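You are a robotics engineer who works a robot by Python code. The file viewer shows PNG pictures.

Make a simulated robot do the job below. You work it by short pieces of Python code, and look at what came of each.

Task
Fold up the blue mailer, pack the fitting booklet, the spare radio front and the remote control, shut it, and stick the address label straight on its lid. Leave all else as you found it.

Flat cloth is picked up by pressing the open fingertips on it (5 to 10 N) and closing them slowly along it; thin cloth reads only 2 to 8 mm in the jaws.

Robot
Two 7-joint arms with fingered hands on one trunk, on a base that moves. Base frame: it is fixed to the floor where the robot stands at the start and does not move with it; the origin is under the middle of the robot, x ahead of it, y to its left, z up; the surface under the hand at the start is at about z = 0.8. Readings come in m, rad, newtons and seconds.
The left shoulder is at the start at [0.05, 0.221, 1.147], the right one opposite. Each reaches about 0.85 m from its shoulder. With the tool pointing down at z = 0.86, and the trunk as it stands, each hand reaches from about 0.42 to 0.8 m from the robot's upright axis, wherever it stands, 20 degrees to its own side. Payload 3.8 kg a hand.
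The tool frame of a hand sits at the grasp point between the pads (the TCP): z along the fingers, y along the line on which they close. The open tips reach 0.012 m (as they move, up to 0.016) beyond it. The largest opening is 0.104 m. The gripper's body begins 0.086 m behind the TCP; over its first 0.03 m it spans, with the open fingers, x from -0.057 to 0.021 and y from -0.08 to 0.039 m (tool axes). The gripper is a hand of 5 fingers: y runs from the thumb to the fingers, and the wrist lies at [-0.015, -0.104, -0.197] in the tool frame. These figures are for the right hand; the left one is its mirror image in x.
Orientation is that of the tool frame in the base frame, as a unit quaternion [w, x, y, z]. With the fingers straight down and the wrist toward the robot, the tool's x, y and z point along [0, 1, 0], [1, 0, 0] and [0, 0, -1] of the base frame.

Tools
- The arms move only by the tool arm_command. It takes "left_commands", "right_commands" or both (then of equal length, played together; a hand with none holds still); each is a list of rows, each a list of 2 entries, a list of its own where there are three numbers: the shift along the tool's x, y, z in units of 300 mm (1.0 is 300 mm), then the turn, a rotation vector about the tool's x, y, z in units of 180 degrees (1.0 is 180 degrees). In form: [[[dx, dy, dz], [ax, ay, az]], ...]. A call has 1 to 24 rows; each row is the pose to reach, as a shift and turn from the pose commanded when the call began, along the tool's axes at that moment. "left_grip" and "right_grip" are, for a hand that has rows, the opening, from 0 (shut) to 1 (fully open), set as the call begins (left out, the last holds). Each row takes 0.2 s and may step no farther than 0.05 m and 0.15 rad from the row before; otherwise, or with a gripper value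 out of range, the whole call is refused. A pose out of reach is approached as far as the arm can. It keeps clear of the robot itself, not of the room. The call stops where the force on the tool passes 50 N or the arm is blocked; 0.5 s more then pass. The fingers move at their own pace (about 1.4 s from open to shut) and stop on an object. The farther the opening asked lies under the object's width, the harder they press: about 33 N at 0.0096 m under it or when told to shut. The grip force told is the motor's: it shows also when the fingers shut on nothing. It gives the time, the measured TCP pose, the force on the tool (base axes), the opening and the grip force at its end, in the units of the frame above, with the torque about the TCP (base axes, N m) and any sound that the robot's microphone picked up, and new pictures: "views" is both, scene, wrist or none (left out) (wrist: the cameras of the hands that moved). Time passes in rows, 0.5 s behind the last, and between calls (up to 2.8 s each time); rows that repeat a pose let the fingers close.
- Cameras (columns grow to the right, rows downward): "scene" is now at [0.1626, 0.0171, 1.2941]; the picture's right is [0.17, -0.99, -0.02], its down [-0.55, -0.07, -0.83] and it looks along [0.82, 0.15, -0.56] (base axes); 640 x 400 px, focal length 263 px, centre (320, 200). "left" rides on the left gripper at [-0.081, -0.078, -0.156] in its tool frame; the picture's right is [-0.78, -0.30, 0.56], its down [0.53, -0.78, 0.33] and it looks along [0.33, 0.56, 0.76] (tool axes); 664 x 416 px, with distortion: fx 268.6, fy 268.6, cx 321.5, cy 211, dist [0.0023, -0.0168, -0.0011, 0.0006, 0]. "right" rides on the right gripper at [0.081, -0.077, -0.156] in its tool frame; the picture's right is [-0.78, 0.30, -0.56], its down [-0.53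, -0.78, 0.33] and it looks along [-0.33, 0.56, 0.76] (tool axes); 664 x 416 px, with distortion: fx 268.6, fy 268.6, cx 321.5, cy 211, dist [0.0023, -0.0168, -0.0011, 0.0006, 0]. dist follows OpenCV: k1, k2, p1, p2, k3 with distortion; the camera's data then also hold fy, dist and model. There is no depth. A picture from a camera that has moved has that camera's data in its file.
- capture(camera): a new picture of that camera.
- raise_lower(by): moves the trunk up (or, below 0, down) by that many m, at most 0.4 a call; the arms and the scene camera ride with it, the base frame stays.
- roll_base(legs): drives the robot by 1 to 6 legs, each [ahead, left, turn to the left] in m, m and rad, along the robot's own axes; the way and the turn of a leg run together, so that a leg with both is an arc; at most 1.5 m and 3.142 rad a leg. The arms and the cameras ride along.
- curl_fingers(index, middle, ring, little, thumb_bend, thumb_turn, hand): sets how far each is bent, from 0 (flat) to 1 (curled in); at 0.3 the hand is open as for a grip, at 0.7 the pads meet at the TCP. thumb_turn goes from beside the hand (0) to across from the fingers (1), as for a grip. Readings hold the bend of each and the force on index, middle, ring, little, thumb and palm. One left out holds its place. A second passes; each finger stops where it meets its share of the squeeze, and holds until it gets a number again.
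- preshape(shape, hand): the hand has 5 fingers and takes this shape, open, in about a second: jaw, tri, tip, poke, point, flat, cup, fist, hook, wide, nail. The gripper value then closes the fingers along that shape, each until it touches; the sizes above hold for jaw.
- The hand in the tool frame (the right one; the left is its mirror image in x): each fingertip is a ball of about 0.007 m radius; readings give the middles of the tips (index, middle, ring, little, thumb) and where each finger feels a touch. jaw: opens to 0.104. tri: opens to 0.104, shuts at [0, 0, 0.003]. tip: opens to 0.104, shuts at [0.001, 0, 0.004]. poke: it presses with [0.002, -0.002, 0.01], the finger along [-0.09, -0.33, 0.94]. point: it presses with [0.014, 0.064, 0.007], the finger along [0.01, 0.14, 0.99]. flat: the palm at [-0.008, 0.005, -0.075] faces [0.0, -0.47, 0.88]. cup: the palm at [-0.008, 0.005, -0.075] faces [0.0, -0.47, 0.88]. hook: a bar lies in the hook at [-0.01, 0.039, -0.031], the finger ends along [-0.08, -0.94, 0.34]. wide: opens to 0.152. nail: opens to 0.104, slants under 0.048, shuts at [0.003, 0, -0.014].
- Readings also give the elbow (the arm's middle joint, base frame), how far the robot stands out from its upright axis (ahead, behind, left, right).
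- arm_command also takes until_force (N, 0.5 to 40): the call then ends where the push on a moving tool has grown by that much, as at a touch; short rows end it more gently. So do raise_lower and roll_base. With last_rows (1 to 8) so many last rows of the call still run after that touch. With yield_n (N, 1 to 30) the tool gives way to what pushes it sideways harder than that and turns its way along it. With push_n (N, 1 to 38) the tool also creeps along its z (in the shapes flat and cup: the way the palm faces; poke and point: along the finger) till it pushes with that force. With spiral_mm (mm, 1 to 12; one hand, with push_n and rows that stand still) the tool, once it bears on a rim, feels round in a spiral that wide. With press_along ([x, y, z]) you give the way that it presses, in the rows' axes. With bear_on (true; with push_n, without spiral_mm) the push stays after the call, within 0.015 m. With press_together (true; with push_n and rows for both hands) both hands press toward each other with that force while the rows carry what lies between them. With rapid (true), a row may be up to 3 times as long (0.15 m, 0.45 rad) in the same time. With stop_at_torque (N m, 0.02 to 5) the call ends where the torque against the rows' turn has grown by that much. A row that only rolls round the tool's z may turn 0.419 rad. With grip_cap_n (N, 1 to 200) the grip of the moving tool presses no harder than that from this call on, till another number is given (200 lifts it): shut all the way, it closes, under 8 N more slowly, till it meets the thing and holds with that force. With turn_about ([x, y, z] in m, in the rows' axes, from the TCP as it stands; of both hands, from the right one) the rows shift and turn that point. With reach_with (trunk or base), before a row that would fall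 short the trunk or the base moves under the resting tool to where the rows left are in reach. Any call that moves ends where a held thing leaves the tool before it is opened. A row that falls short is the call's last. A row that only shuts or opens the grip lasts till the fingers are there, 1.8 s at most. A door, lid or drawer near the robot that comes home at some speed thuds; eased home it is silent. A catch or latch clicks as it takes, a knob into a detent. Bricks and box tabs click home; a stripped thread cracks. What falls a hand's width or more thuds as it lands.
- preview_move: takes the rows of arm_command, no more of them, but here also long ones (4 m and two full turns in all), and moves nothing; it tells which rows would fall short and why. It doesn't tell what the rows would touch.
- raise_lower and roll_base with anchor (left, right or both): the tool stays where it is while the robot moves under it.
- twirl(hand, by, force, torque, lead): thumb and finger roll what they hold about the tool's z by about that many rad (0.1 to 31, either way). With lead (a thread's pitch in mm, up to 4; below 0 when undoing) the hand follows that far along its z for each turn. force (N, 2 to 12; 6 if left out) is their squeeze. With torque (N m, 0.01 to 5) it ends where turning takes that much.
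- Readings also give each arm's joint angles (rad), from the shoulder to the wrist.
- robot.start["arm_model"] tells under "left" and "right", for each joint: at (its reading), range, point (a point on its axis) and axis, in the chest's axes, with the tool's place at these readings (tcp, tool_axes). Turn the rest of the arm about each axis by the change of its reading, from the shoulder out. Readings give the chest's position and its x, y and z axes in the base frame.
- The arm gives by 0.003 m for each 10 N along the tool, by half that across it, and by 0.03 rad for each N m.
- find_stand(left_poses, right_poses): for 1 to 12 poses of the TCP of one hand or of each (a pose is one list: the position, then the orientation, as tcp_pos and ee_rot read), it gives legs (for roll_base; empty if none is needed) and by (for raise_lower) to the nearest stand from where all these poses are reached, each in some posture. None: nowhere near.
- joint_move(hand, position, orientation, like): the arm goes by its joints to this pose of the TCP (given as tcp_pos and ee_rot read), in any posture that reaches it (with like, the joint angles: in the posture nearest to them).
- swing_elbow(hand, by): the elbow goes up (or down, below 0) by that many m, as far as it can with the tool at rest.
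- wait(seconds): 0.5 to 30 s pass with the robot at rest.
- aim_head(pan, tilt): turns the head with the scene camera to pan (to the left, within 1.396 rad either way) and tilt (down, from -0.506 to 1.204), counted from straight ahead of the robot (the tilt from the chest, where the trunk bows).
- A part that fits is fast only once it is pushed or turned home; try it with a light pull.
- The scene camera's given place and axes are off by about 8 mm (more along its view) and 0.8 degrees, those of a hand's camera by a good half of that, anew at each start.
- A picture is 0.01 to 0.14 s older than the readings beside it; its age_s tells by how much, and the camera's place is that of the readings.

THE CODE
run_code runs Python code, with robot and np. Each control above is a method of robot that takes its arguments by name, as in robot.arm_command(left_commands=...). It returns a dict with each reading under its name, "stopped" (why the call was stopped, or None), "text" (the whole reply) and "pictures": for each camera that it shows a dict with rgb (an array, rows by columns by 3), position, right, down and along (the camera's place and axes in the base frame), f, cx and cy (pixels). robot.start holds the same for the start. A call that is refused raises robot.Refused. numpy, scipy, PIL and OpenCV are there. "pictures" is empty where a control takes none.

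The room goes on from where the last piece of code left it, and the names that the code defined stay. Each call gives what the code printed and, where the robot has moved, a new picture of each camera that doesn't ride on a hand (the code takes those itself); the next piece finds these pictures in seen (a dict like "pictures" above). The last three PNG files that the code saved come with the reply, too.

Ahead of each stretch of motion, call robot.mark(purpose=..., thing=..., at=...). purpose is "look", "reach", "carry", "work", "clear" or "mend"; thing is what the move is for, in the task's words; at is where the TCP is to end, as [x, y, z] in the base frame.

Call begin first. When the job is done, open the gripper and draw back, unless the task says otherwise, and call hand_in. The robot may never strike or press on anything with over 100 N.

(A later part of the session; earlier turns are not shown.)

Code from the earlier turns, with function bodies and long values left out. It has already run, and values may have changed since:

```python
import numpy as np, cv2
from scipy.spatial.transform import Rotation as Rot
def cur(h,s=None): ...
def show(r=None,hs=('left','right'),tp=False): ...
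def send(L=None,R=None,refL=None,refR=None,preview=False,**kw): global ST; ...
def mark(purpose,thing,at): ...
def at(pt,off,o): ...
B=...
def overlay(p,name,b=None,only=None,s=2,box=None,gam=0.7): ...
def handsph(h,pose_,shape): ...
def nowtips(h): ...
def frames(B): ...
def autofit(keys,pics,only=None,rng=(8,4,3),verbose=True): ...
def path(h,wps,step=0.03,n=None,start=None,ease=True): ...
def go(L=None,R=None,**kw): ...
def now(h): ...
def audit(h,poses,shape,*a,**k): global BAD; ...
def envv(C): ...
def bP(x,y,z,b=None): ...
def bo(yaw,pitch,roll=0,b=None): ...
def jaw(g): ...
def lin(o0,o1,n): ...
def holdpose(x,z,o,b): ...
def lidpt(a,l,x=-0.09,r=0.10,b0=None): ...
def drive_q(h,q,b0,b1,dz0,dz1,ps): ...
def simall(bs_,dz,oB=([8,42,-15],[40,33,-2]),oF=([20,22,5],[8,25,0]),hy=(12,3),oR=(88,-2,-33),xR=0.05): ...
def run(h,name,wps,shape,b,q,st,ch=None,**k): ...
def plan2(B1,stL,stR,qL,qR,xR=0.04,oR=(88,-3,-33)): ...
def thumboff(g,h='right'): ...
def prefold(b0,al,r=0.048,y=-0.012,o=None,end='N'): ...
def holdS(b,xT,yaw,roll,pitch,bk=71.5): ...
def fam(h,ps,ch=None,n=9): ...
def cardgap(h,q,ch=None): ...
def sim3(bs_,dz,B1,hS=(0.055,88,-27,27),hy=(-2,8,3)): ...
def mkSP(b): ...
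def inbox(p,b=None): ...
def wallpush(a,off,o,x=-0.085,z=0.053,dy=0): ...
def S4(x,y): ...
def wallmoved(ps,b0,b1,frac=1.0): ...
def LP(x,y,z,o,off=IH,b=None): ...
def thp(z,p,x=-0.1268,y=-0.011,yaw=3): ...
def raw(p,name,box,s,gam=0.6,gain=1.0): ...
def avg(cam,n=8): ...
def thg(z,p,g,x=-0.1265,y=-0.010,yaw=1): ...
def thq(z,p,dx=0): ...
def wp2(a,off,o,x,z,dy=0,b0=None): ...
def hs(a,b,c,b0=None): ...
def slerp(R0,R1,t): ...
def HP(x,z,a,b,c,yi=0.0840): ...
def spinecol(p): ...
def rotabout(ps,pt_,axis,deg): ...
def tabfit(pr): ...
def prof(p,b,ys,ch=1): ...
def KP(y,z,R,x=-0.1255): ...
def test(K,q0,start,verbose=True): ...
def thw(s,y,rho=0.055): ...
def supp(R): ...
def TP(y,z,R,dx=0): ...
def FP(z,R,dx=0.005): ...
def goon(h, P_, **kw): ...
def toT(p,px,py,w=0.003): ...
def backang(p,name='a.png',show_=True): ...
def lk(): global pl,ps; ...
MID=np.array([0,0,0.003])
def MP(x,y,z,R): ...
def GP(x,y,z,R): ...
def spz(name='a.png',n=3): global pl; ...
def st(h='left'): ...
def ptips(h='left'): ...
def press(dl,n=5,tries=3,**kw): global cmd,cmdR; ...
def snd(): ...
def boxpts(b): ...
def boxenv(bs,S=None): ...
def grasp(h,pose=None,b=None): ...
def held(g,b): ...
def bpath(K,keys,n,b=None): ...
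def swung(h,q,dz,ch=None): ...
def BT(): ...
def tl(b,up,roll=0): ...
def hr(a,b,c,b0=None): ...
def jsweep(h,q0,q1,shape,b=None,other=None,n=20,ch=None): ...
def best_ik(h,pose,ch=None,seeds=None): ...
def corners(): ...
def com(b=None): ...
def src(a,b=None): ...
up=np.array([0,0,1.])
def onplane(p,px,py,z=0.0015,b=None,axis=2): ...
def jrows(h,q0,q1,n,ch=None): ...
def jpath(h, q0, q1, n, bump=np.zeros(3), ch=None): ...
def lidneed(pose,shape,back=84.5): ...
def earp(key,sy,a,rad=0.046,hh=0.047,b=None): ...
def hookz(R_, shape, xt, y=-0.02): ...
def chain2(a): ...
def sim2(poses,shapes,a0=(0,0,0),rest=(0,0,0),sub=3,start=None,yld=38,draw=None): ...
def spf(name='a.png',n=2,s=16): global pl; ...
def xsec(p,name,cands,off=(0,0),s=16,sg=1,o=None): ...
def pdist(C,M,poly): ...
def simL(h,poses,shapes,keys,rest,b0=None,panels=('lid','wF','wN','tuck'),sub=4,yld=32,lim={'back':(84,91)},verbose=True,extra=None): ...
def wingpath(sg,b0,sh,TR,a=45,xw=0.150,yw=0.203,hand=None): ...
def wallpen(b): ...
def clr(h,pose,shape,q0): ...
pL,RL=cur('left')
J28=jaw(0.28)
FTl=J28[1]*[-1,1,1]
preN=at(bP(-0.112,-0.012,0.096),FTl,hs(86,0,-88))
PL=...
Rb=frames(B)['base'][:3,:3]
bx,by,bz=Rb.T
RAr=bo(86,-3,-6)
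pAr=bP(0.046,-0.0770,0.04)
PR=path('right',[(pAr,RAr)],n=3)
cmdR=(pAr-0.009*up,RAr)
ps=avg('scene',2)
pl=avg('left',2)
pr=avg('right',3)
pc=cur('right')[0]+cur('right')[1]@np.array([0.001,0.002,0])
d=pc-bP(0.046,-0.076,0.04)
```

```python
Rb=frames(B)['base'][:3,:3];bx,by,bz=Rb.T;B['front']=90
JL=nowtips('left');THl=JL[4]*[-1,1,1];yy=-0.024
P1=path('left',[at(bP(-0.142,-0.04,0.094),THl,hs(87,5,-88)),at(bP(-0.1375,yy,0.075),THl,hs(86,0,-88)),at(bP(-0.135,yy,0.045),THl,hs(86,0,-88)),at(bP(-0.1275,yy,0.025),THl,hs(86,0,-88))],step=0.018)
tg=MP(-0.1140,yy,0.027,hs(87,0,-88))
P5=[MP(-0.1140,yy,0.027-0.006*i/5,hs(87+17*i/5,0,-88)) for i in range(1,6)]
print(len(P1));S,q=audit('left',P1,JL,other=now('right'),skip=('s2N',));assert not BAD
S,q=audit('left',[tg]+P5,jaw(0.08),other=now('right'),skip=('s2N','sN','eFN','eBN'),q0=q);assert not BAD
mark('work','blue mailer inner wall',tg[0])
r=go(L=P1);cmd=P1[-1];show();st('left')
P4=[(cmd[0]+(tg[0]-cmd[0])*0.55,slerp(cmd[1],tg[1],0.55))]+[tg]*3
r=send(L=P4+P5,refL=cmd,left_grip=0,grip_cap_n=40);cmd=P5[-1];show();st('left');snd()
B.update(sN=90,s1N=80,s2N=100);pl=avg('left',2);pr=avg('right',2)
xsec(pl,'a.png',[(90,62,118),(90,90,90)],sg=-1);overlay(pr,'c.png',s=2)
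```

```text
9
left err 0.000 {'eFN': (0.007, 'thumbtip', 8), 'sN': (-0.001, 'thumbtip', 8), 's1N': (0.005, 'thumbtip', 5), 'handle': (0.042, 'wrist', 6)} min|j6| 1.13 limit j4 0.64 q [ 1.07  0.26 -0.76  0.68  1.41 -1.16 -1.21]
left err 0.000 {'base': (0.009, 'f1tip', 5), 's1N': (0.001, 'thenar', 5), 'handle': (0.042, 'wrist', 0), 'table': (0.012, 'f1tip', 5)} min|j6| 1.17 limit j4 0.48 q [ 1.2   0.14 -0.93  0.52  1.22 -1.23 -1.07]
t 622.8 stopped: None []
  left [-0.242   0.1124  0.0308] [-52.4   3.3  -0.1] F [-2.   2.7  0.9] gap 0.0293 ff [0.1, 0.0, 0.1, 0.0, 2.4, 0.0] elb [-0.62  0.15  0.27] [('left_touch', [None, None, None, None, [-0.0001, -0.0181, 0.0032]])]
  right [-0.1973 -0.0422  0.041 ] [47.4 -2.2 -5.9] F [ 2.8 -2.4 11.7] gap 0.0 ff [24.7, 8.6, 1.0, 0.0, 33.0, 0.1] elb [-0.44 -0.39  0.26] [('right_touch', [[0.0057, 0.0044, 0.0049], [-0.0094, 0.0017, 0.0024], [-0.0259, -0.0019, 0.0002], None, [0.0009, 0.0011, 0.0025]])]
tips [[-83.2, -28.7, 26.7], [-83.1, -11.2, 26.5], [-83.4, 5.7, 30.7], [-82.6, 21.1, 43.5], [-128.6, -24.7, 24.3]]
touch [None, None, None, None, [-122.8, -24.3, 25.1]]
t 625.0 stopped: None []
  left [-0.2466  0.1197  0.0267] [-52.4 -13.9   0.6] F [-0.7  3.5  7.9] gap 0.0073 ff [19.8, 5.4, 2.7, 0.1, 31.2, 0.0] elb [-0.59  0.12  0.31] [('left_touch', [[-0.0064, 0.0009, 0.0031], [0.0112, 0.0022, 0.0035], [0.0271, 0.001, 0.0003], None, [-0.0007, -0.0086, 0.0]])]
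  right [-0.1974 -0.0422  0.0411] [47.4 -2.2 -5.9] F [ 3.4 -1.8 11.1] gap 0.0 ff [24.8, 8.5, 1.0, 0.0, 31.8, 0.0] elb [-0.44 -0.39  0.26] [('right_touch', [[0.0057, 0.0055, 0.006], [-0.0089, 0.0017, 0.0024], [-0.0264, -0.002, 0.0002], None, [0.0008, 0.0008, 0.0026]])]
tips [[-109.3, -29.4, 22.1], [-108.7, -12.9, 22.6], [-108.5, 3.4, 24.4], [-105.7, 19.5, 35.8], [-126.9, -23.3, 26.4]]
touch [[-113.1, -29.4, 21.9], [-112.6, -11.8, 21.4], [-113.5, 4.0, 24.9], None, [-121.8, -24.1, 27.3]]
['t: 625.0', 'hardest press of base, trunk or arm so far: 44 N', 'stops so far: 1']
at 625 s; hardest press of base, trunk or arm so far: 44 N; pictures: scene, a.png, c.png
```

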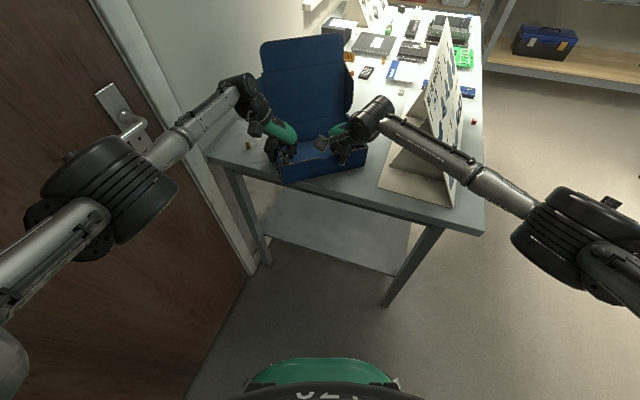

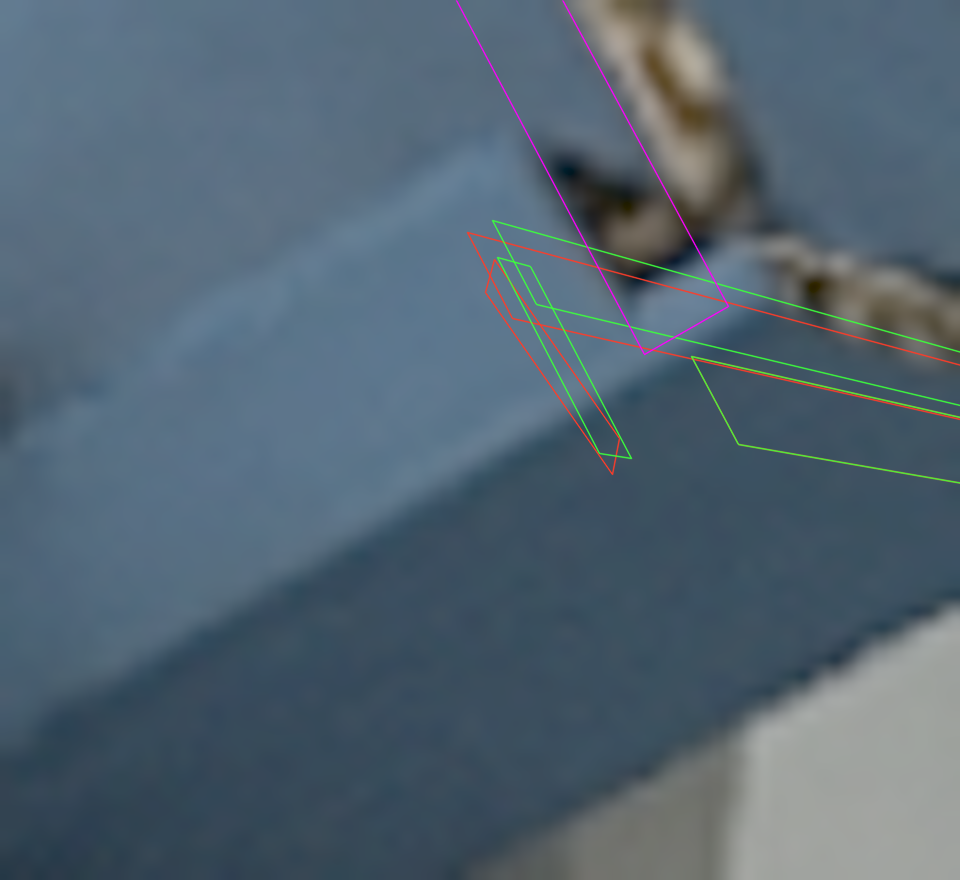

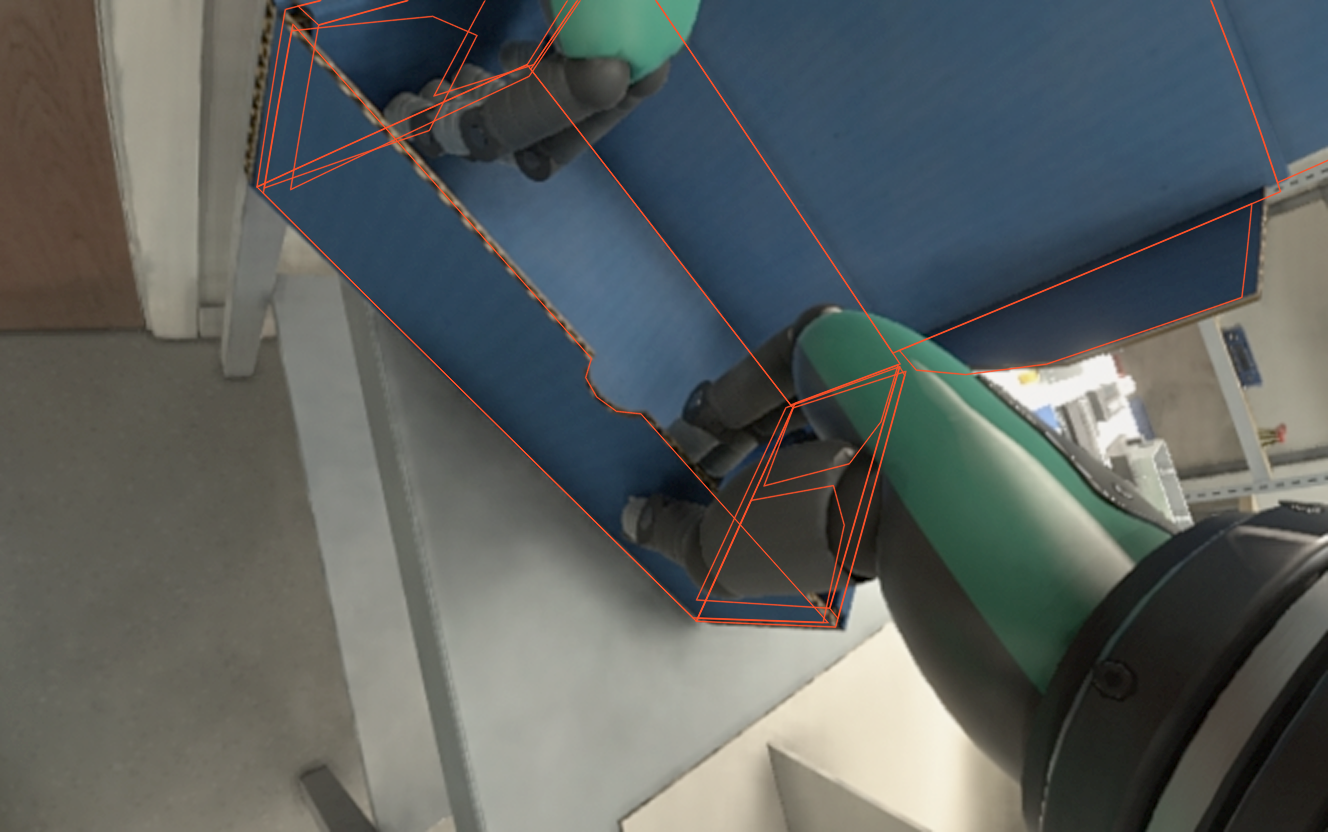

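```python
import inspect
print(B)
show()
```

```text
{'u': -0.16179493079869106, 'v': 0.040852917279837225, 'yaw': -54.41124704953605, 'front': 90, 'back': 86, 'lid': -2.0342639961932094, 'tuck': -0.5201641056230591, 'eFN': 95, 'eFF': 90, 'eBN': 88, 'eBF': 90, 'sN': 90, 's1N': 80, 's2N': 100, 'sF': 90, 's1F': 87, 's2F': 93, 'wN': 10.600923709906375, 'wF': 94, 'w': 0, 'tx': 0, 'ty': 0}
t 625.0 stopped: None []
  left [-0.2466  0.1197  0.0267] [-52.4 -13.9   0.6] F [-0.7  3.5  7.9] gap 0.0073 ff [19.8, 5.4, 2.7, 0.1, 31.2, 0.0] elb [-0.59  0.12  0.31] [('left_touch', [[-0.0064, 0.0009, 0.0031], [0.0112, 0.0022, 0.0035], [0.0271, 0.001, 0.0003], None, [-0.0007, -0.0086, 0.0]])]
  right [-0.1974 -0.0422  0.0411] [47.4 -2.2 -5.9] F [ 3.4 -1.8 11.1] gap 0.0 ff [24.8, 8.5, 1.0, 0.0, 31.8, 0.0] elb [-0.44 -0.39  0.26] [('right_touch', [[0.0057, 0.0055, 0.006], [-0.0089, 0.0017, 0.0024], [-0.0264, -0.002, 0.0002], None, [0.0008, 0.0008, 0.0026]])]
at 625 s; hardest press of base, trunk or arm so far: 44 N; pictures: none, as the robot has not moved
```

```python
ps=avg('scene',6);pl=avg('left',6);pr=avg('right',6)
raw(ps,'a.png',(0,0,640,400),2);raw(pl,'b.png',(0,0,664,416),2);raw(pr,'c.png',(0,0,664,416),2)
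```

```text
at 625 s; hardest press of base, trunk or arm so far: 44 N; pictures: a.png, b.png, c.png
```

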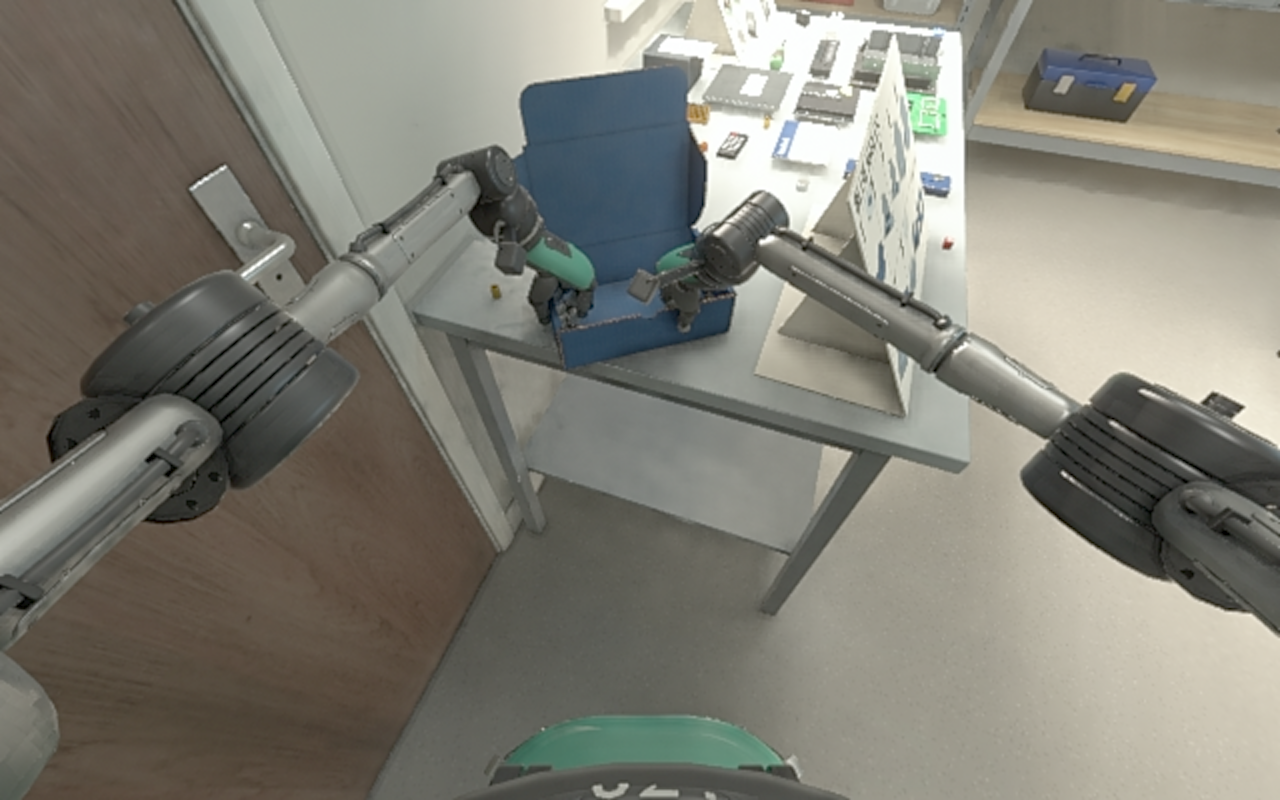

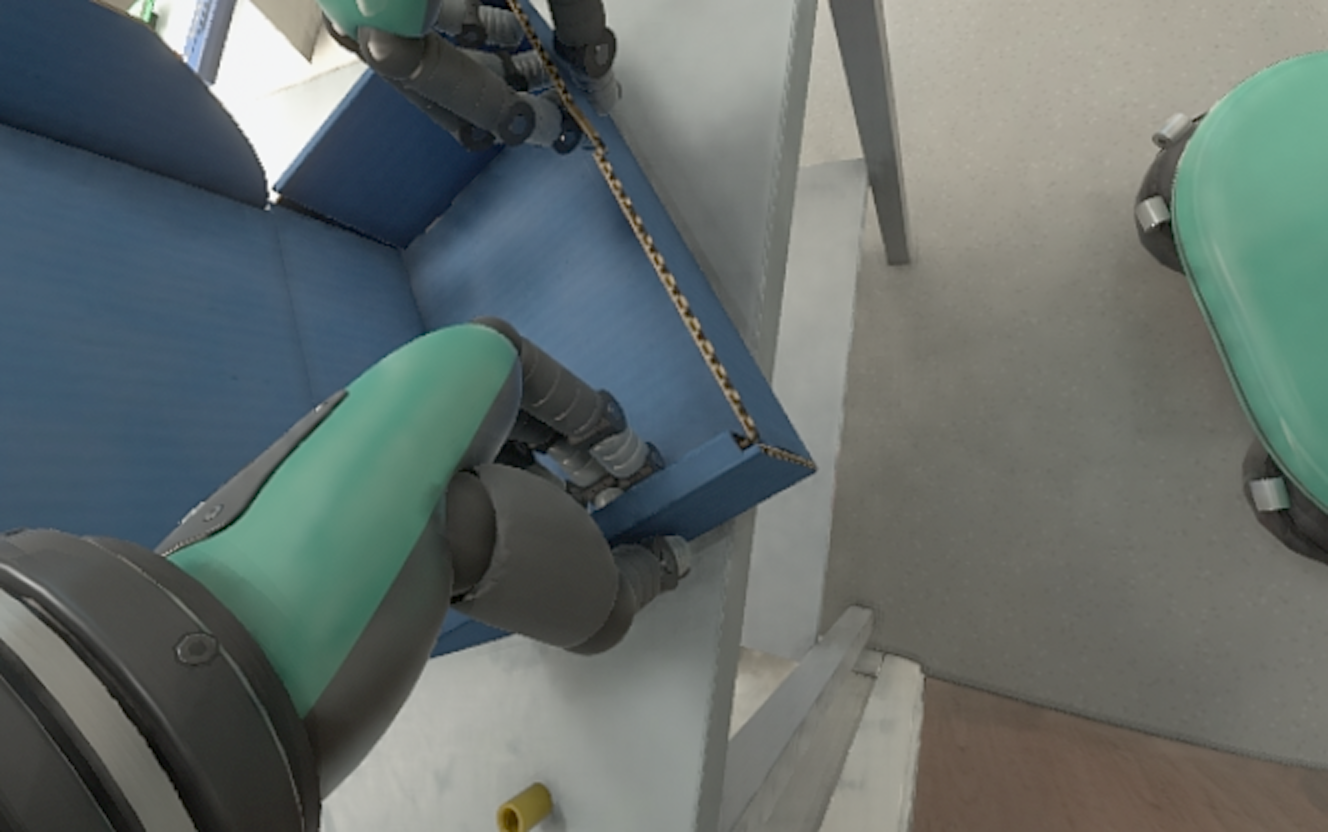

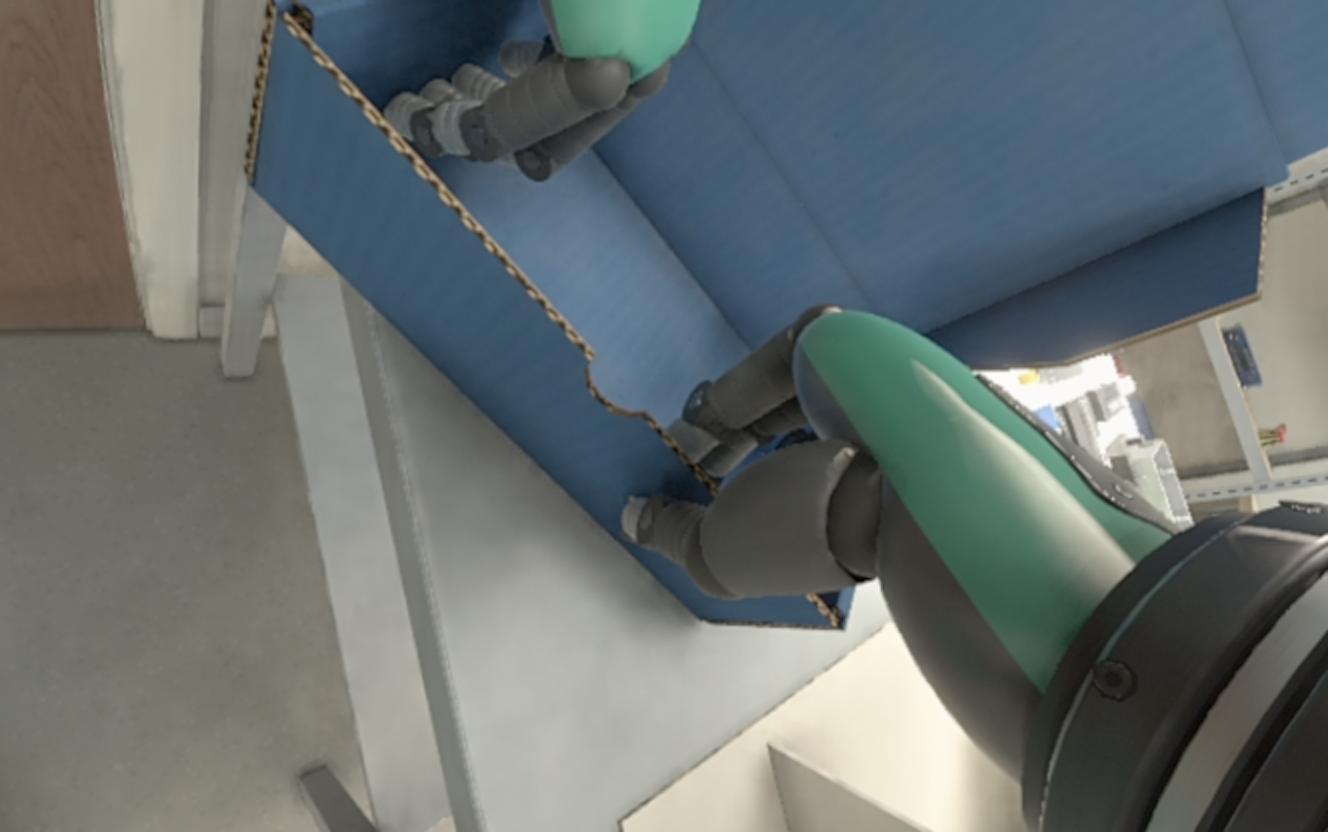

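```python
up=np.array([0,0,1.])
pm,Rm=cur('left')
mark('work','blue mailer inner wall',pm-0.002*up)
r=send(L=[(pm-0.002*up,Rm)]*4,refL=cmd,left_grip=0,grip_cap_n=4);cmd=(pm-0.002*up,Rm);show();st('left');snd()
pl=avg('left',2);pr=avg('right',2)
raw(pl,'b.png',(250,170,450,330),5);raw(pr,'c.png',(100,0,350,130),5)
```

```text
t 626.3 stopped: None []
  left [-0.246   0.1185  0.0258] [-52.4 -14.1   0.7] F [0.1 0.6 4.1] gap 0.0114 ff [2.3, 0.0, 0.7, 0.1, 2.9, 0.0] elb [-0.59  0.12  0.3 ] [('left_mean force', [-0.16, 1.13, 6.3]), ('left_touch', [[-0.0051, 0.0015, 0.0043], None, [0.0274, 0.0015, 0.0018], None, [-0.0008, -0.0097, 0.0006]])]
  right [-0.1973 -0.0421  0.0415] [47.4 -2.1 -5.8] F [ 2.6 -1.1 10.3] gap 0.0 ff [27.0, 6.7, 0.9, 0.0, 32.6, 0.1] elb [-0.44 -0.39  0.26] [('right_mean force', [3.04, -2.26, 11.0]), ('right_touch', [[0.0066, 0.0053, 0.0051], [-0.0114, 0.0009, 0.0025], [-0.026, -0.0017, 0.0002], None, [0.0005, 0.001, 0.0029]])]
tips [[-106.4, -29.0, 20.2], [-104.0, -11.6, 19.5], [-106.6, 4.2, 22.5], [-104.4, 19.3, 35.0], [-126.6, -24.3, 26.2]]
touch [[-111.6, -28.3, 19.7], None, [-112.1, 4.2, 22.5], None, [-121.7, -24.4, 26.1]]
['t: 626.3', 'hardest press of base, trunk or arm so far: 44 N', 'stops so far: 1']
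at 626 s; hardest press of base, trunk or arm so far: 44 N; pictures: scene, b.png, c.png
```

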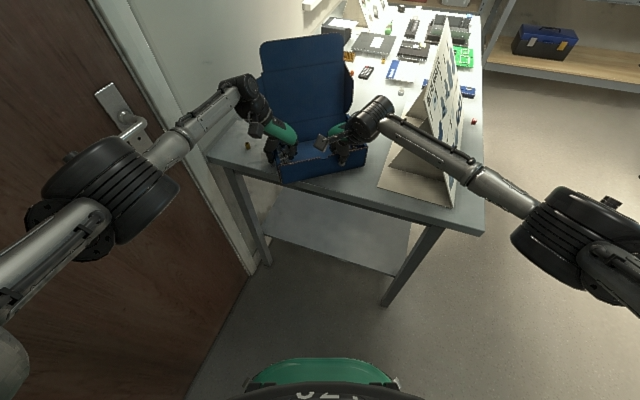

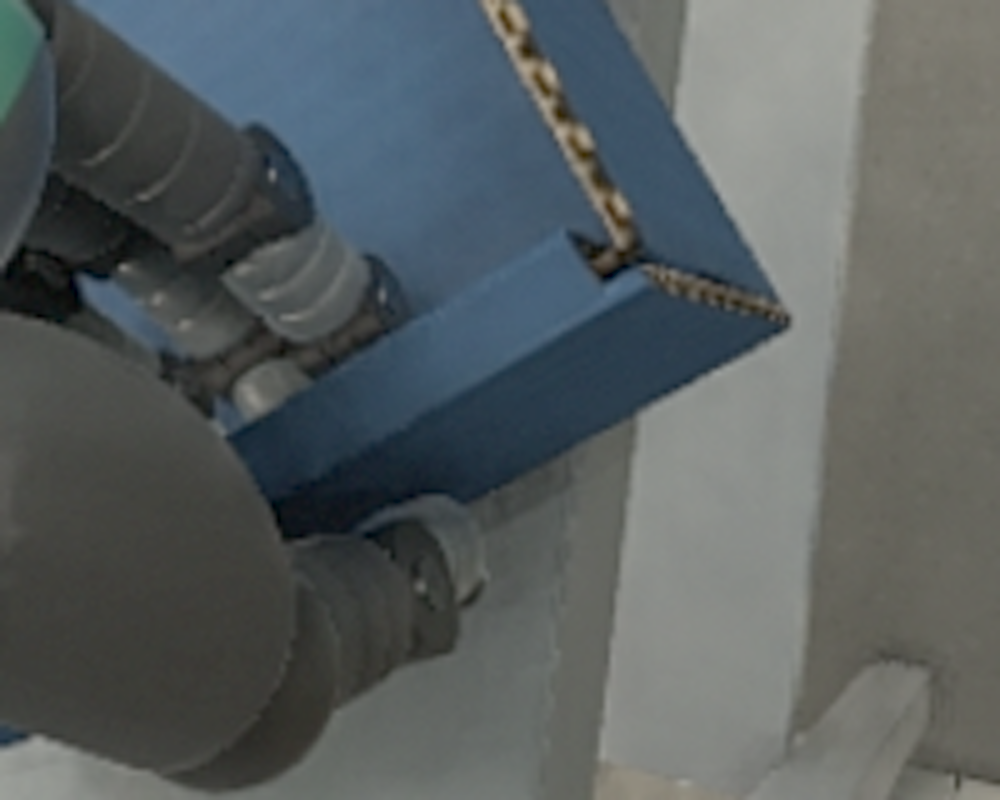

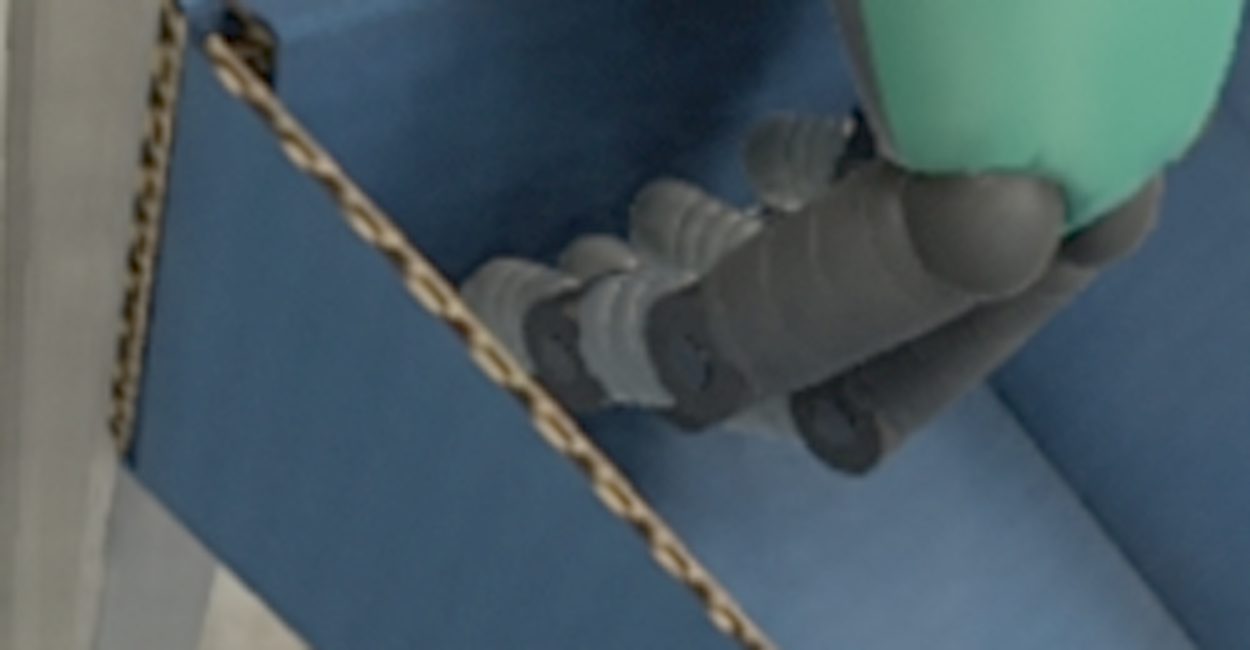

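```python
pl=avg('left',6)
xsec(pl,'a.png',[(90,62,118),(90,90,90)],sg=-1,o=np.array([-0.1175,-0.0715,0.070]))
```

```text
at 626 s; hardest press of base, trunk or arm so far: 44 N; pictures: a.png
```

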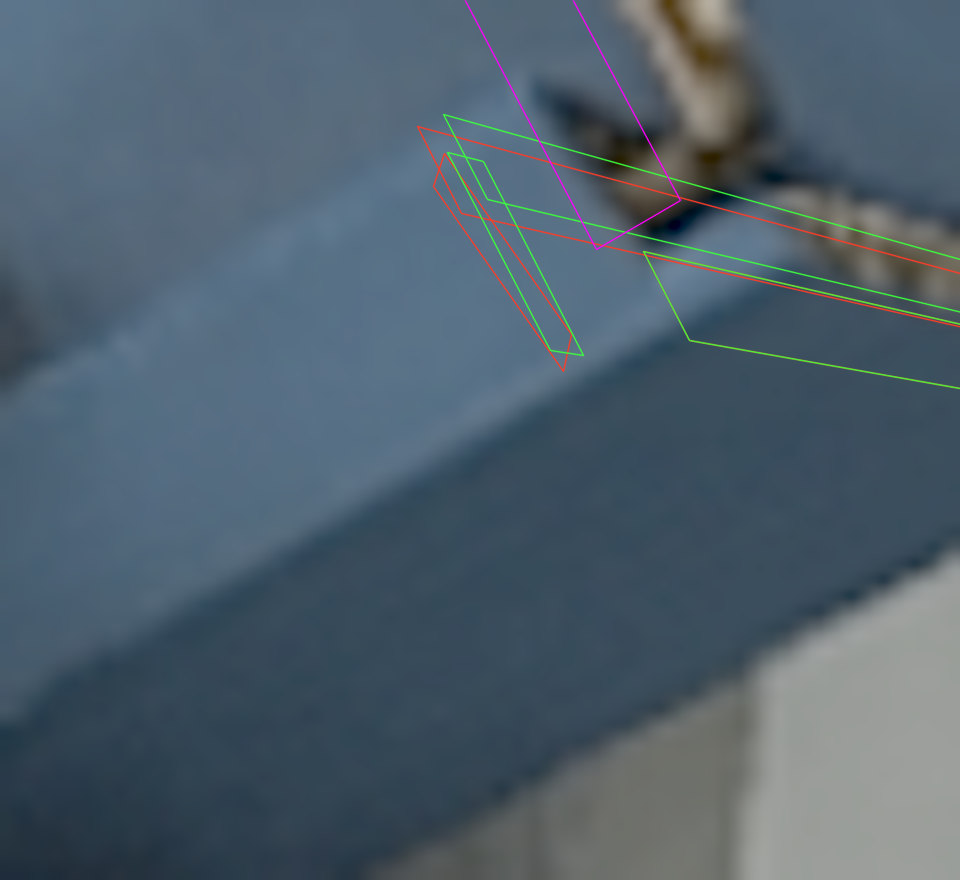

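```python
Rb=frames(B)['base'][:3,:3];bx,by,bz=Rb.T
print(MID, inbox(cur('left')[0]+cur('left')[1]@MID)*1000)
sh=np.array([[0.005,0.0095,0.004],[-0.011,0.0095,0.004],[-0.027,0.0095,0],[-0.042,0.0005,-0.019],[0,-0.0095,0.003]])
def rx(a): return Rot.from_rotvec(bx*np.radians(a)).as_matrix()
RP=rx(22)@hs(97,0,-88)
tg=MP(-0.1165,-0.024,0.056,RP)
p,R=tg;print([(inbox(p+R@(t*[-1,1,1]))*1000).round(1).tolist() for t in sh])
Pa=path('left',[tg],n=5,start=cmd)
_=audit('left',Pa,jaw(0.17),other=now('right'),skip=('sN','s1N','s2N','eFN','eBN'),lim=0.03);print(BAD)
send(L=Pa,refL=cmd,preview=True)
p,R=MP(-0.1165,-0.024,0.050,rx(4)@hs(97,0,-88));print([(inbox(p+R@(t*[-1,1,1]))*1000).round(1).tolist() for t in sh])
```

```text
[0.    0.    0.003] [-112.92047073  -23.26663269   21.39072783]
[[-107.0, -27.5, 52.2], [-107.6, -12.7, 58.3], [-107.6, 0.6, 68.0], [-114.8, 6.7, 92.1], [-125.9, -24.7, 56.9]]
left err 0.000 {'base': (0.012, 'f0tip', 0), 'front': (0.024, 'f0', 3), 'table': (0.015, 'f0tip', 0)} min|j6| 0.99 limit j2 0.62 q [ 0.95  0.49 -0.91  1.3   0.99 -0.99 -0.8 ]
[]
every row is in reach
left fingertips at the last pose, as now bent (base frame): [[0.539, 0.223, 0.854], [0.555, 0.223, 0.86], [0.568, 0.226, 0.869], [0.579, 0.226, 0.886], [0.541, 0.245, 0.859]]
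[[-107.0, -28.5, 47.5], [-107.6, -12.6, 48.7], [-107.6, 3.1, 53.8], [-114.8, 16.4, 74.8], [-125.9, -24.4, 51.1]]
at 626 s; hardest press of base, trunk or arm so far: 44 N; pictures: scene
```

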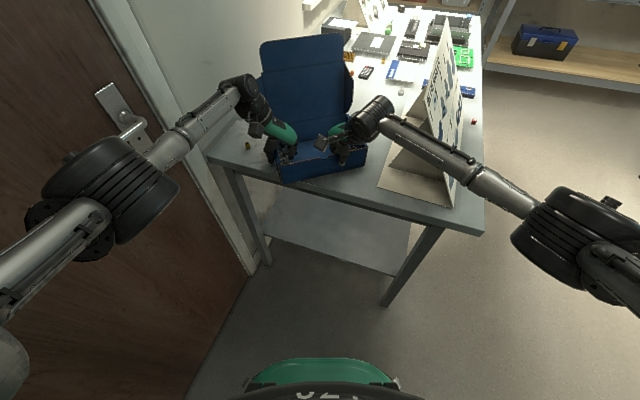

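```python
tg=MP(-0.1165,-0.024,0.053,RP)
Pa=path('left',[(cmd[0]-0.002*bx+0.006*up,slerp(cmd[1],RP,0.2)),tg],n=5,start=cmd)
mark('work','blue mailer inner wall',tg[0])
r=goon('left',Pa,refL=cmd,left_grip=0.16,grip_cap_n=8);cmd=Pa[-1];show();st('left');snd()
r=send(L=[cmd]*2,refL=cmd,left_grip=0,grip_cap_n=8);show(hs=('left',));st('left');snd()
pl=avg('left',2);pr=avg('right',2)
raw(pl,'b.png',(200,140,450,340),4);raw(pr,'c.png',(100,0,350,130),5)
```

```text
t 627.8 stopped: None []
  left [-0.2485  0.12    0.0559] [-52.5  -6.7  22.1] F [-0.  -0.7 -0.7] gap 0.0138 ff [1.3, 0.0, 0.3, 0.0, 0.0, 0.0] elb [-0.68  0.2   0.26] [('left_touch', [[-0.0058, 0.0051, 0.0043], None, [0.0269, 0.0043, 0.0028], None, None])]
  right [-0.1974 -0.0419  0.0415] [47.4 -2.1 -5.8] F [ 1.8 -1.8 12.1] gap 0.0 ff [26.7, 6.7, 0.8, 0.1, 33.3, 0.1] elb [-0.44 -0.39  0.26] [('right_touch', [[0.007, 0.0048, 0.0049], [-0.0112, 0.001, 0.0035], [-0.0258, -0.0019, -0.0009], None, [-0.0001, 0.0001, 0.0018]])]
tips [[-104.4, -28.6, 47.5], [-104.5, -12.4, 54.7], [-105.9, 2.6, 63.2], [-106.0, 12.2, 80.3], [-129.4, -25.4, 54.2]]
touch [[-110.1, -27.9, 47.7], None, [-111.7, 1.8, 61.5], None, None]
['t: 627.8', 'hardest press of base, trunk or arm so far: 44 N', 'stops so far: 1']
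t 628.9 stopped: None []
  left [-0.2485  0.1205  0.0561] [-52.8  -6.7  22.2] F [-0.3 -1.2  0.2] gap 0.0072 ff [2.8, 1.9, 2.6, 0.1, 6.5, 0.0] elb [-0.68  0.2   0.26] [('left_mean force', [-0.41, -1.55, 0.18]), ('left_touch', [[-0.0053, 0.0043, 0.0037], [0.0106, 0.0044, 0.0057], [0.028, 0.0038, 0.0004], None, [-0.001, -0.0054, 0.0018]])]
tips [[-106.1, -27.0, 48.7], [-106.3, -11.6, 53.6], [-107.0, 2.3, 63.1], [-108.3, 10.4, 80.0], [-127.8, -23.6, 53.2]]
touch [[-111.3, -27.3, 48.7], [-111.9, -11.9, 52.9], [-112.3, 2.2, 64.4], None, [-120.8, -24.8, 53.2]]
['t: 628.9', 'hardest press of base, trunk or arm so far: 44 N', 'stops so far: 1']
at 629 s; hardest press of base, trunk or arm so far: 44 N; pictures: scene, b.png, c.png
```

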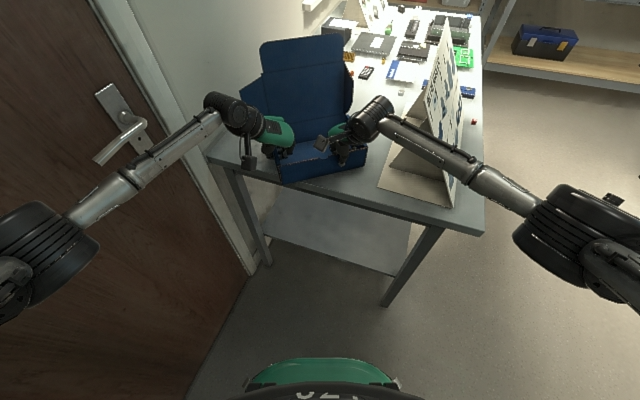

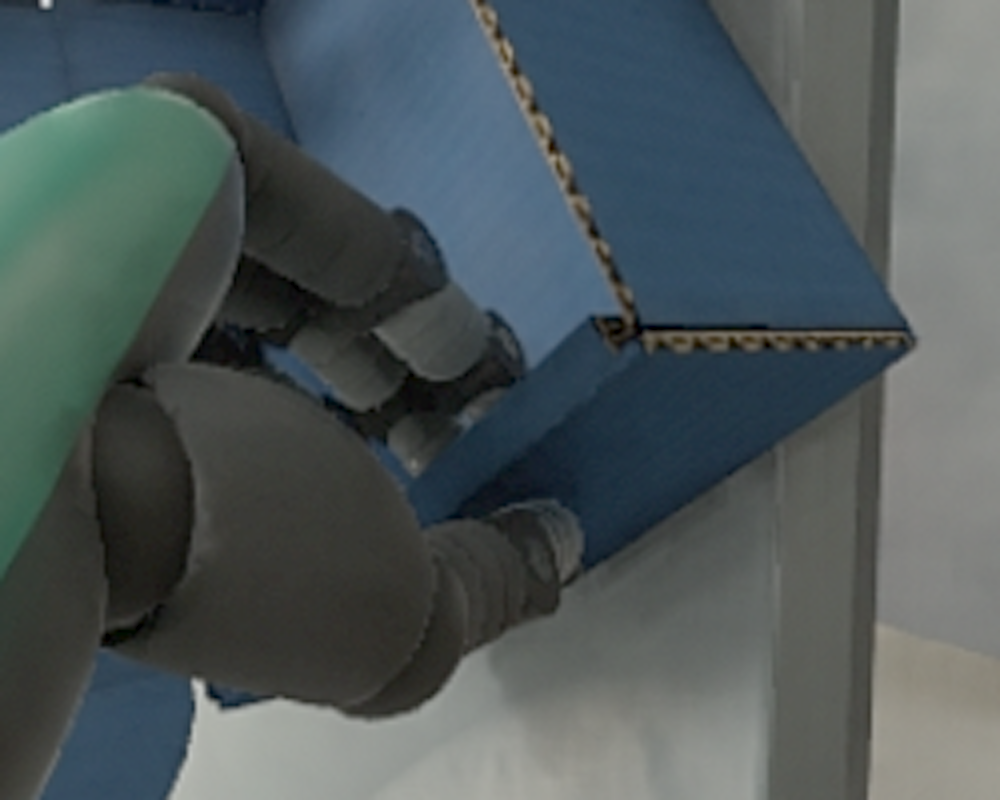

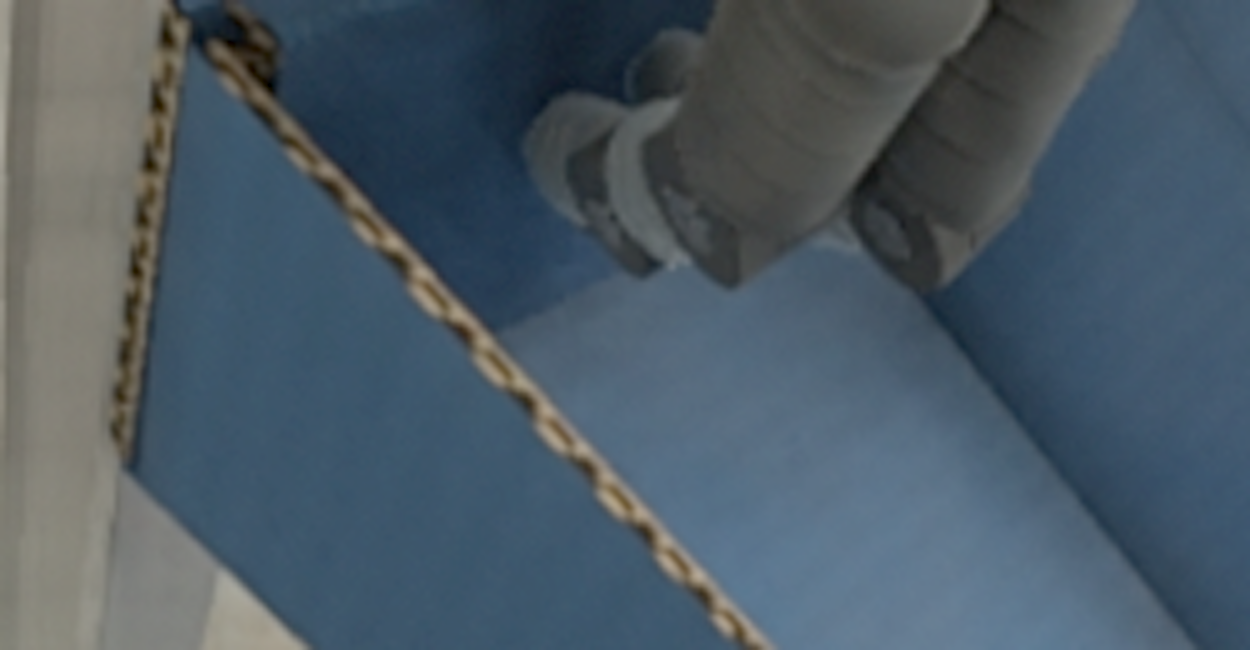

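```python
ST=robot.curl_fingers(little=0.735,hand='left');show(hs=('left',));st('left');snd()
```

```text
t 629.8 stopped: None []
  left [-0.2485  0.1205  0.0561] [-52.8  -6.7  22.2] F [-0.2 -1.2 -0.1] gap 0.0059 ff [2.6, 1.9, 2.6, 0.1, 6.5, 0.1] elb [-0.68  0.2   0.26] [('left_mean force', [-1.02, -0.84, -0.03]), ('left_touch', [[-0.0044, 0.0039, 0.004], [0.0107, 0.0041, 0.0048], [0.028, 0.0035, 0.0015], None, [-0.0006, -0.0058, 0.0018]])]
tips [[-106.1, -27.0, 48.7], [-106.3, -11.6, 53.6], [-107.0, 2.3, 63.1], [-109.1, 9.1, 82.4], [-127.8, -23.6, 53.2]]
touch [[-111.8, -26.4, 48.8], [-112.1, -12.1, 53.8], [-112.7, 2.6, 63.4], None, [-121.2, -24.4, 53.3]]
['t: 629.8', 'hardest press of base, trunk or arm so far: 44 N', 'stops so far: 1']
at 630 s; hardest press of base, trunk or arm so far: 44 N; pictures: scene
```

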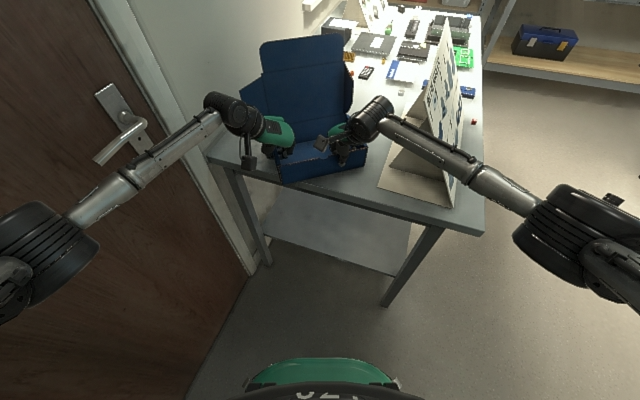

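```python
print(ST['left_bend'],np.round(ST['left_fingertips'],4).tolist())
sh=np.array(ST['left_fingertips'])
Pb=[MP(-0.1167,-0.024,0.054,rx(22)@hs(87,0,-88)),MP(-0.1167,-0.024,0.052,rx(14)@hs(86,0,-88)),MP(-0.1167,-0.024,0.049,rx(6)@hs(86,0,-88)),MP(-0.1167,-0.024,0.042,rx(0)@hs(86,0,-88))]
for p,R in Pb: print([(inbox(p+R@t)*1000).round(1).tolist() for t in sh])
_=audit('left',Pb,jaw(0.1),other=now('right'),skip=('sN','s1N','s2N','eFN','eBN'),lim=0.05);print(BAD)
```

```text
[0.7, 0.68, 0.69, 0.72, 0.67, 1.0] [[-0.0051, 0.0095, 0.0032], [0.011, 0.0099, 0.0045], [0.0274, 0.0092, 0.001], [0.0411, 0.0055, -0.014], [0.0003, -0.0122, 0.0031]]
[[-107.0, -28.5, 52.5], [-107.1, -13.1, 57.3], [-108.6, 0.8, 66.6], [-113.5, 7.8, 85.4], [-128.9, -23.8, 53.3]]
[[-107.0, -28.7, 51.3], [-107.1, -12.8, 53.9], [-108.6, 2.3, 61.2], [-113.8, 11.9, 78.7], [-128.9, -23.9, 51.0]]
[[-107.0, -28.8, 49.0], [-107.1, -12.6, 49.4], [-108.6, 3.3, 54.5], [-113.8, 15.2, 70.5], [-128.9, -24.0, 48.0]]
[[-107.0, -28.8, 42.5], [-107.1, -12.7, 41.2], [-108.6, 3.7, 44.6], [-113.8, 17.3, 59.2], [-128.9, -24.1, 41.0]]
left err 0.000 {'base': (0.033, 'f0tip', 3), 'front': (0.024, 'f0', 0), 'handle': (0.032, 'wrist', 1), 'table': (0.034, 'thumbtip', 3), 'wN': (0.047, 'palm', 3)} min|j6| 0.86 limit j4 0.73 q [ 1.08  0.33 -0.83  0.76  1.49 -1.16 -1.17]
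[]
at 630 s; hardest press of base, trunk or arm so far: 44 N; pictures: none, as the robot has not moved
```

```python
Pb=[MP(-0.1167,-0.024,0.054,rx(22)@hs(91,0,-88)),MP(-0.1167,-0.024,0.054,rx(21)@hs(85,0,-88)),MP(-0.1167,-0.024,0.053,rx(17)@hs(85,0,-88)),MP(-0.1167,-0.024,0.051,rx(12)@hs(85,0,-88)),MP(-0.1167,-0.024,0.049,rx(7)@hs(85,0,-88)),MP(-0.1167,-0.024,0.045,rx(4)@hs(85,0,-88))]
mark('work','blue mailer inner wall',Pb[-1][0])
r=send(L=Pb,refL=cmd,grip_cap_n=40);cmd=Pb[-1];show();st('left');snd();print(ST['left_bend'])
pl=avg('left',2);pr=avg('right',2)
raw(pl,'b.png',(200,140,450,340),4);raw(pr,'c.png',(100,0,350,130),5)
```

```text
t 631.5 stopped: None ['heard: click, click']
  left [-0.2468  0.1203  0.0615] [-52.7   5.7   5.7] F [-3.9 -1.1 20.4] gap 0.0064 ff [1.3, 0.6, 1.4, 25.1, 7.6, 0.0] elb [-0.65  0.19  0.27] [('left_touch', [[-0.0064, 0.0024, 0.0019], [0.0114, 0.0017, 0.0035], [0.0273, 0.0015, -0.0002], [0.033, 0.0008, -0.0096], [-0.0025, -0.008, 0.0041]])]
  right [-0.1993 -0.0416  0.041 ] [47.8 -2.1 -6. ] F [6.8 2.1 8.2] gap 0.0 ff [28.8, 7.7, 1.0, 0.0, 30.3, 0.1] elb [-0.44 -0.39  0.26] [('right_touch', [[0.006, 0.0048, 0.005], [-0.0103, 0.0024, 0.0042], [-0.0262, -0.0019, 0.0003], None, [-0.0014, 0.001, 0.0017]])]
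tips [[-106.2, -29.3, 57.0], [-107.2, -11.4, 58.4], [-107.0, 5.8, 63.0], [-114.6, 11.8, 80.4], [-127.7, -23.9, 55.4]]
touch [[-111.3, -29.0, 57.7], [-112.4, -11.2, 57.8], [-113.4, 4.2, 63.0], [-115.2, 8.9, 72.8], [-121.6, -25.2, 54.9]]
['t: 631.5', 'heard: click, click', 'hardest press of base, trunk or arm so far: 44 N', 'stops so far: 1']
[0.71, 0.7, 0.7, 0.74, 0.66, 1.0]
at 632 s; hardest press of base, trunk or arm so far: 44 N; pictures: scene, b.png, c.png
```

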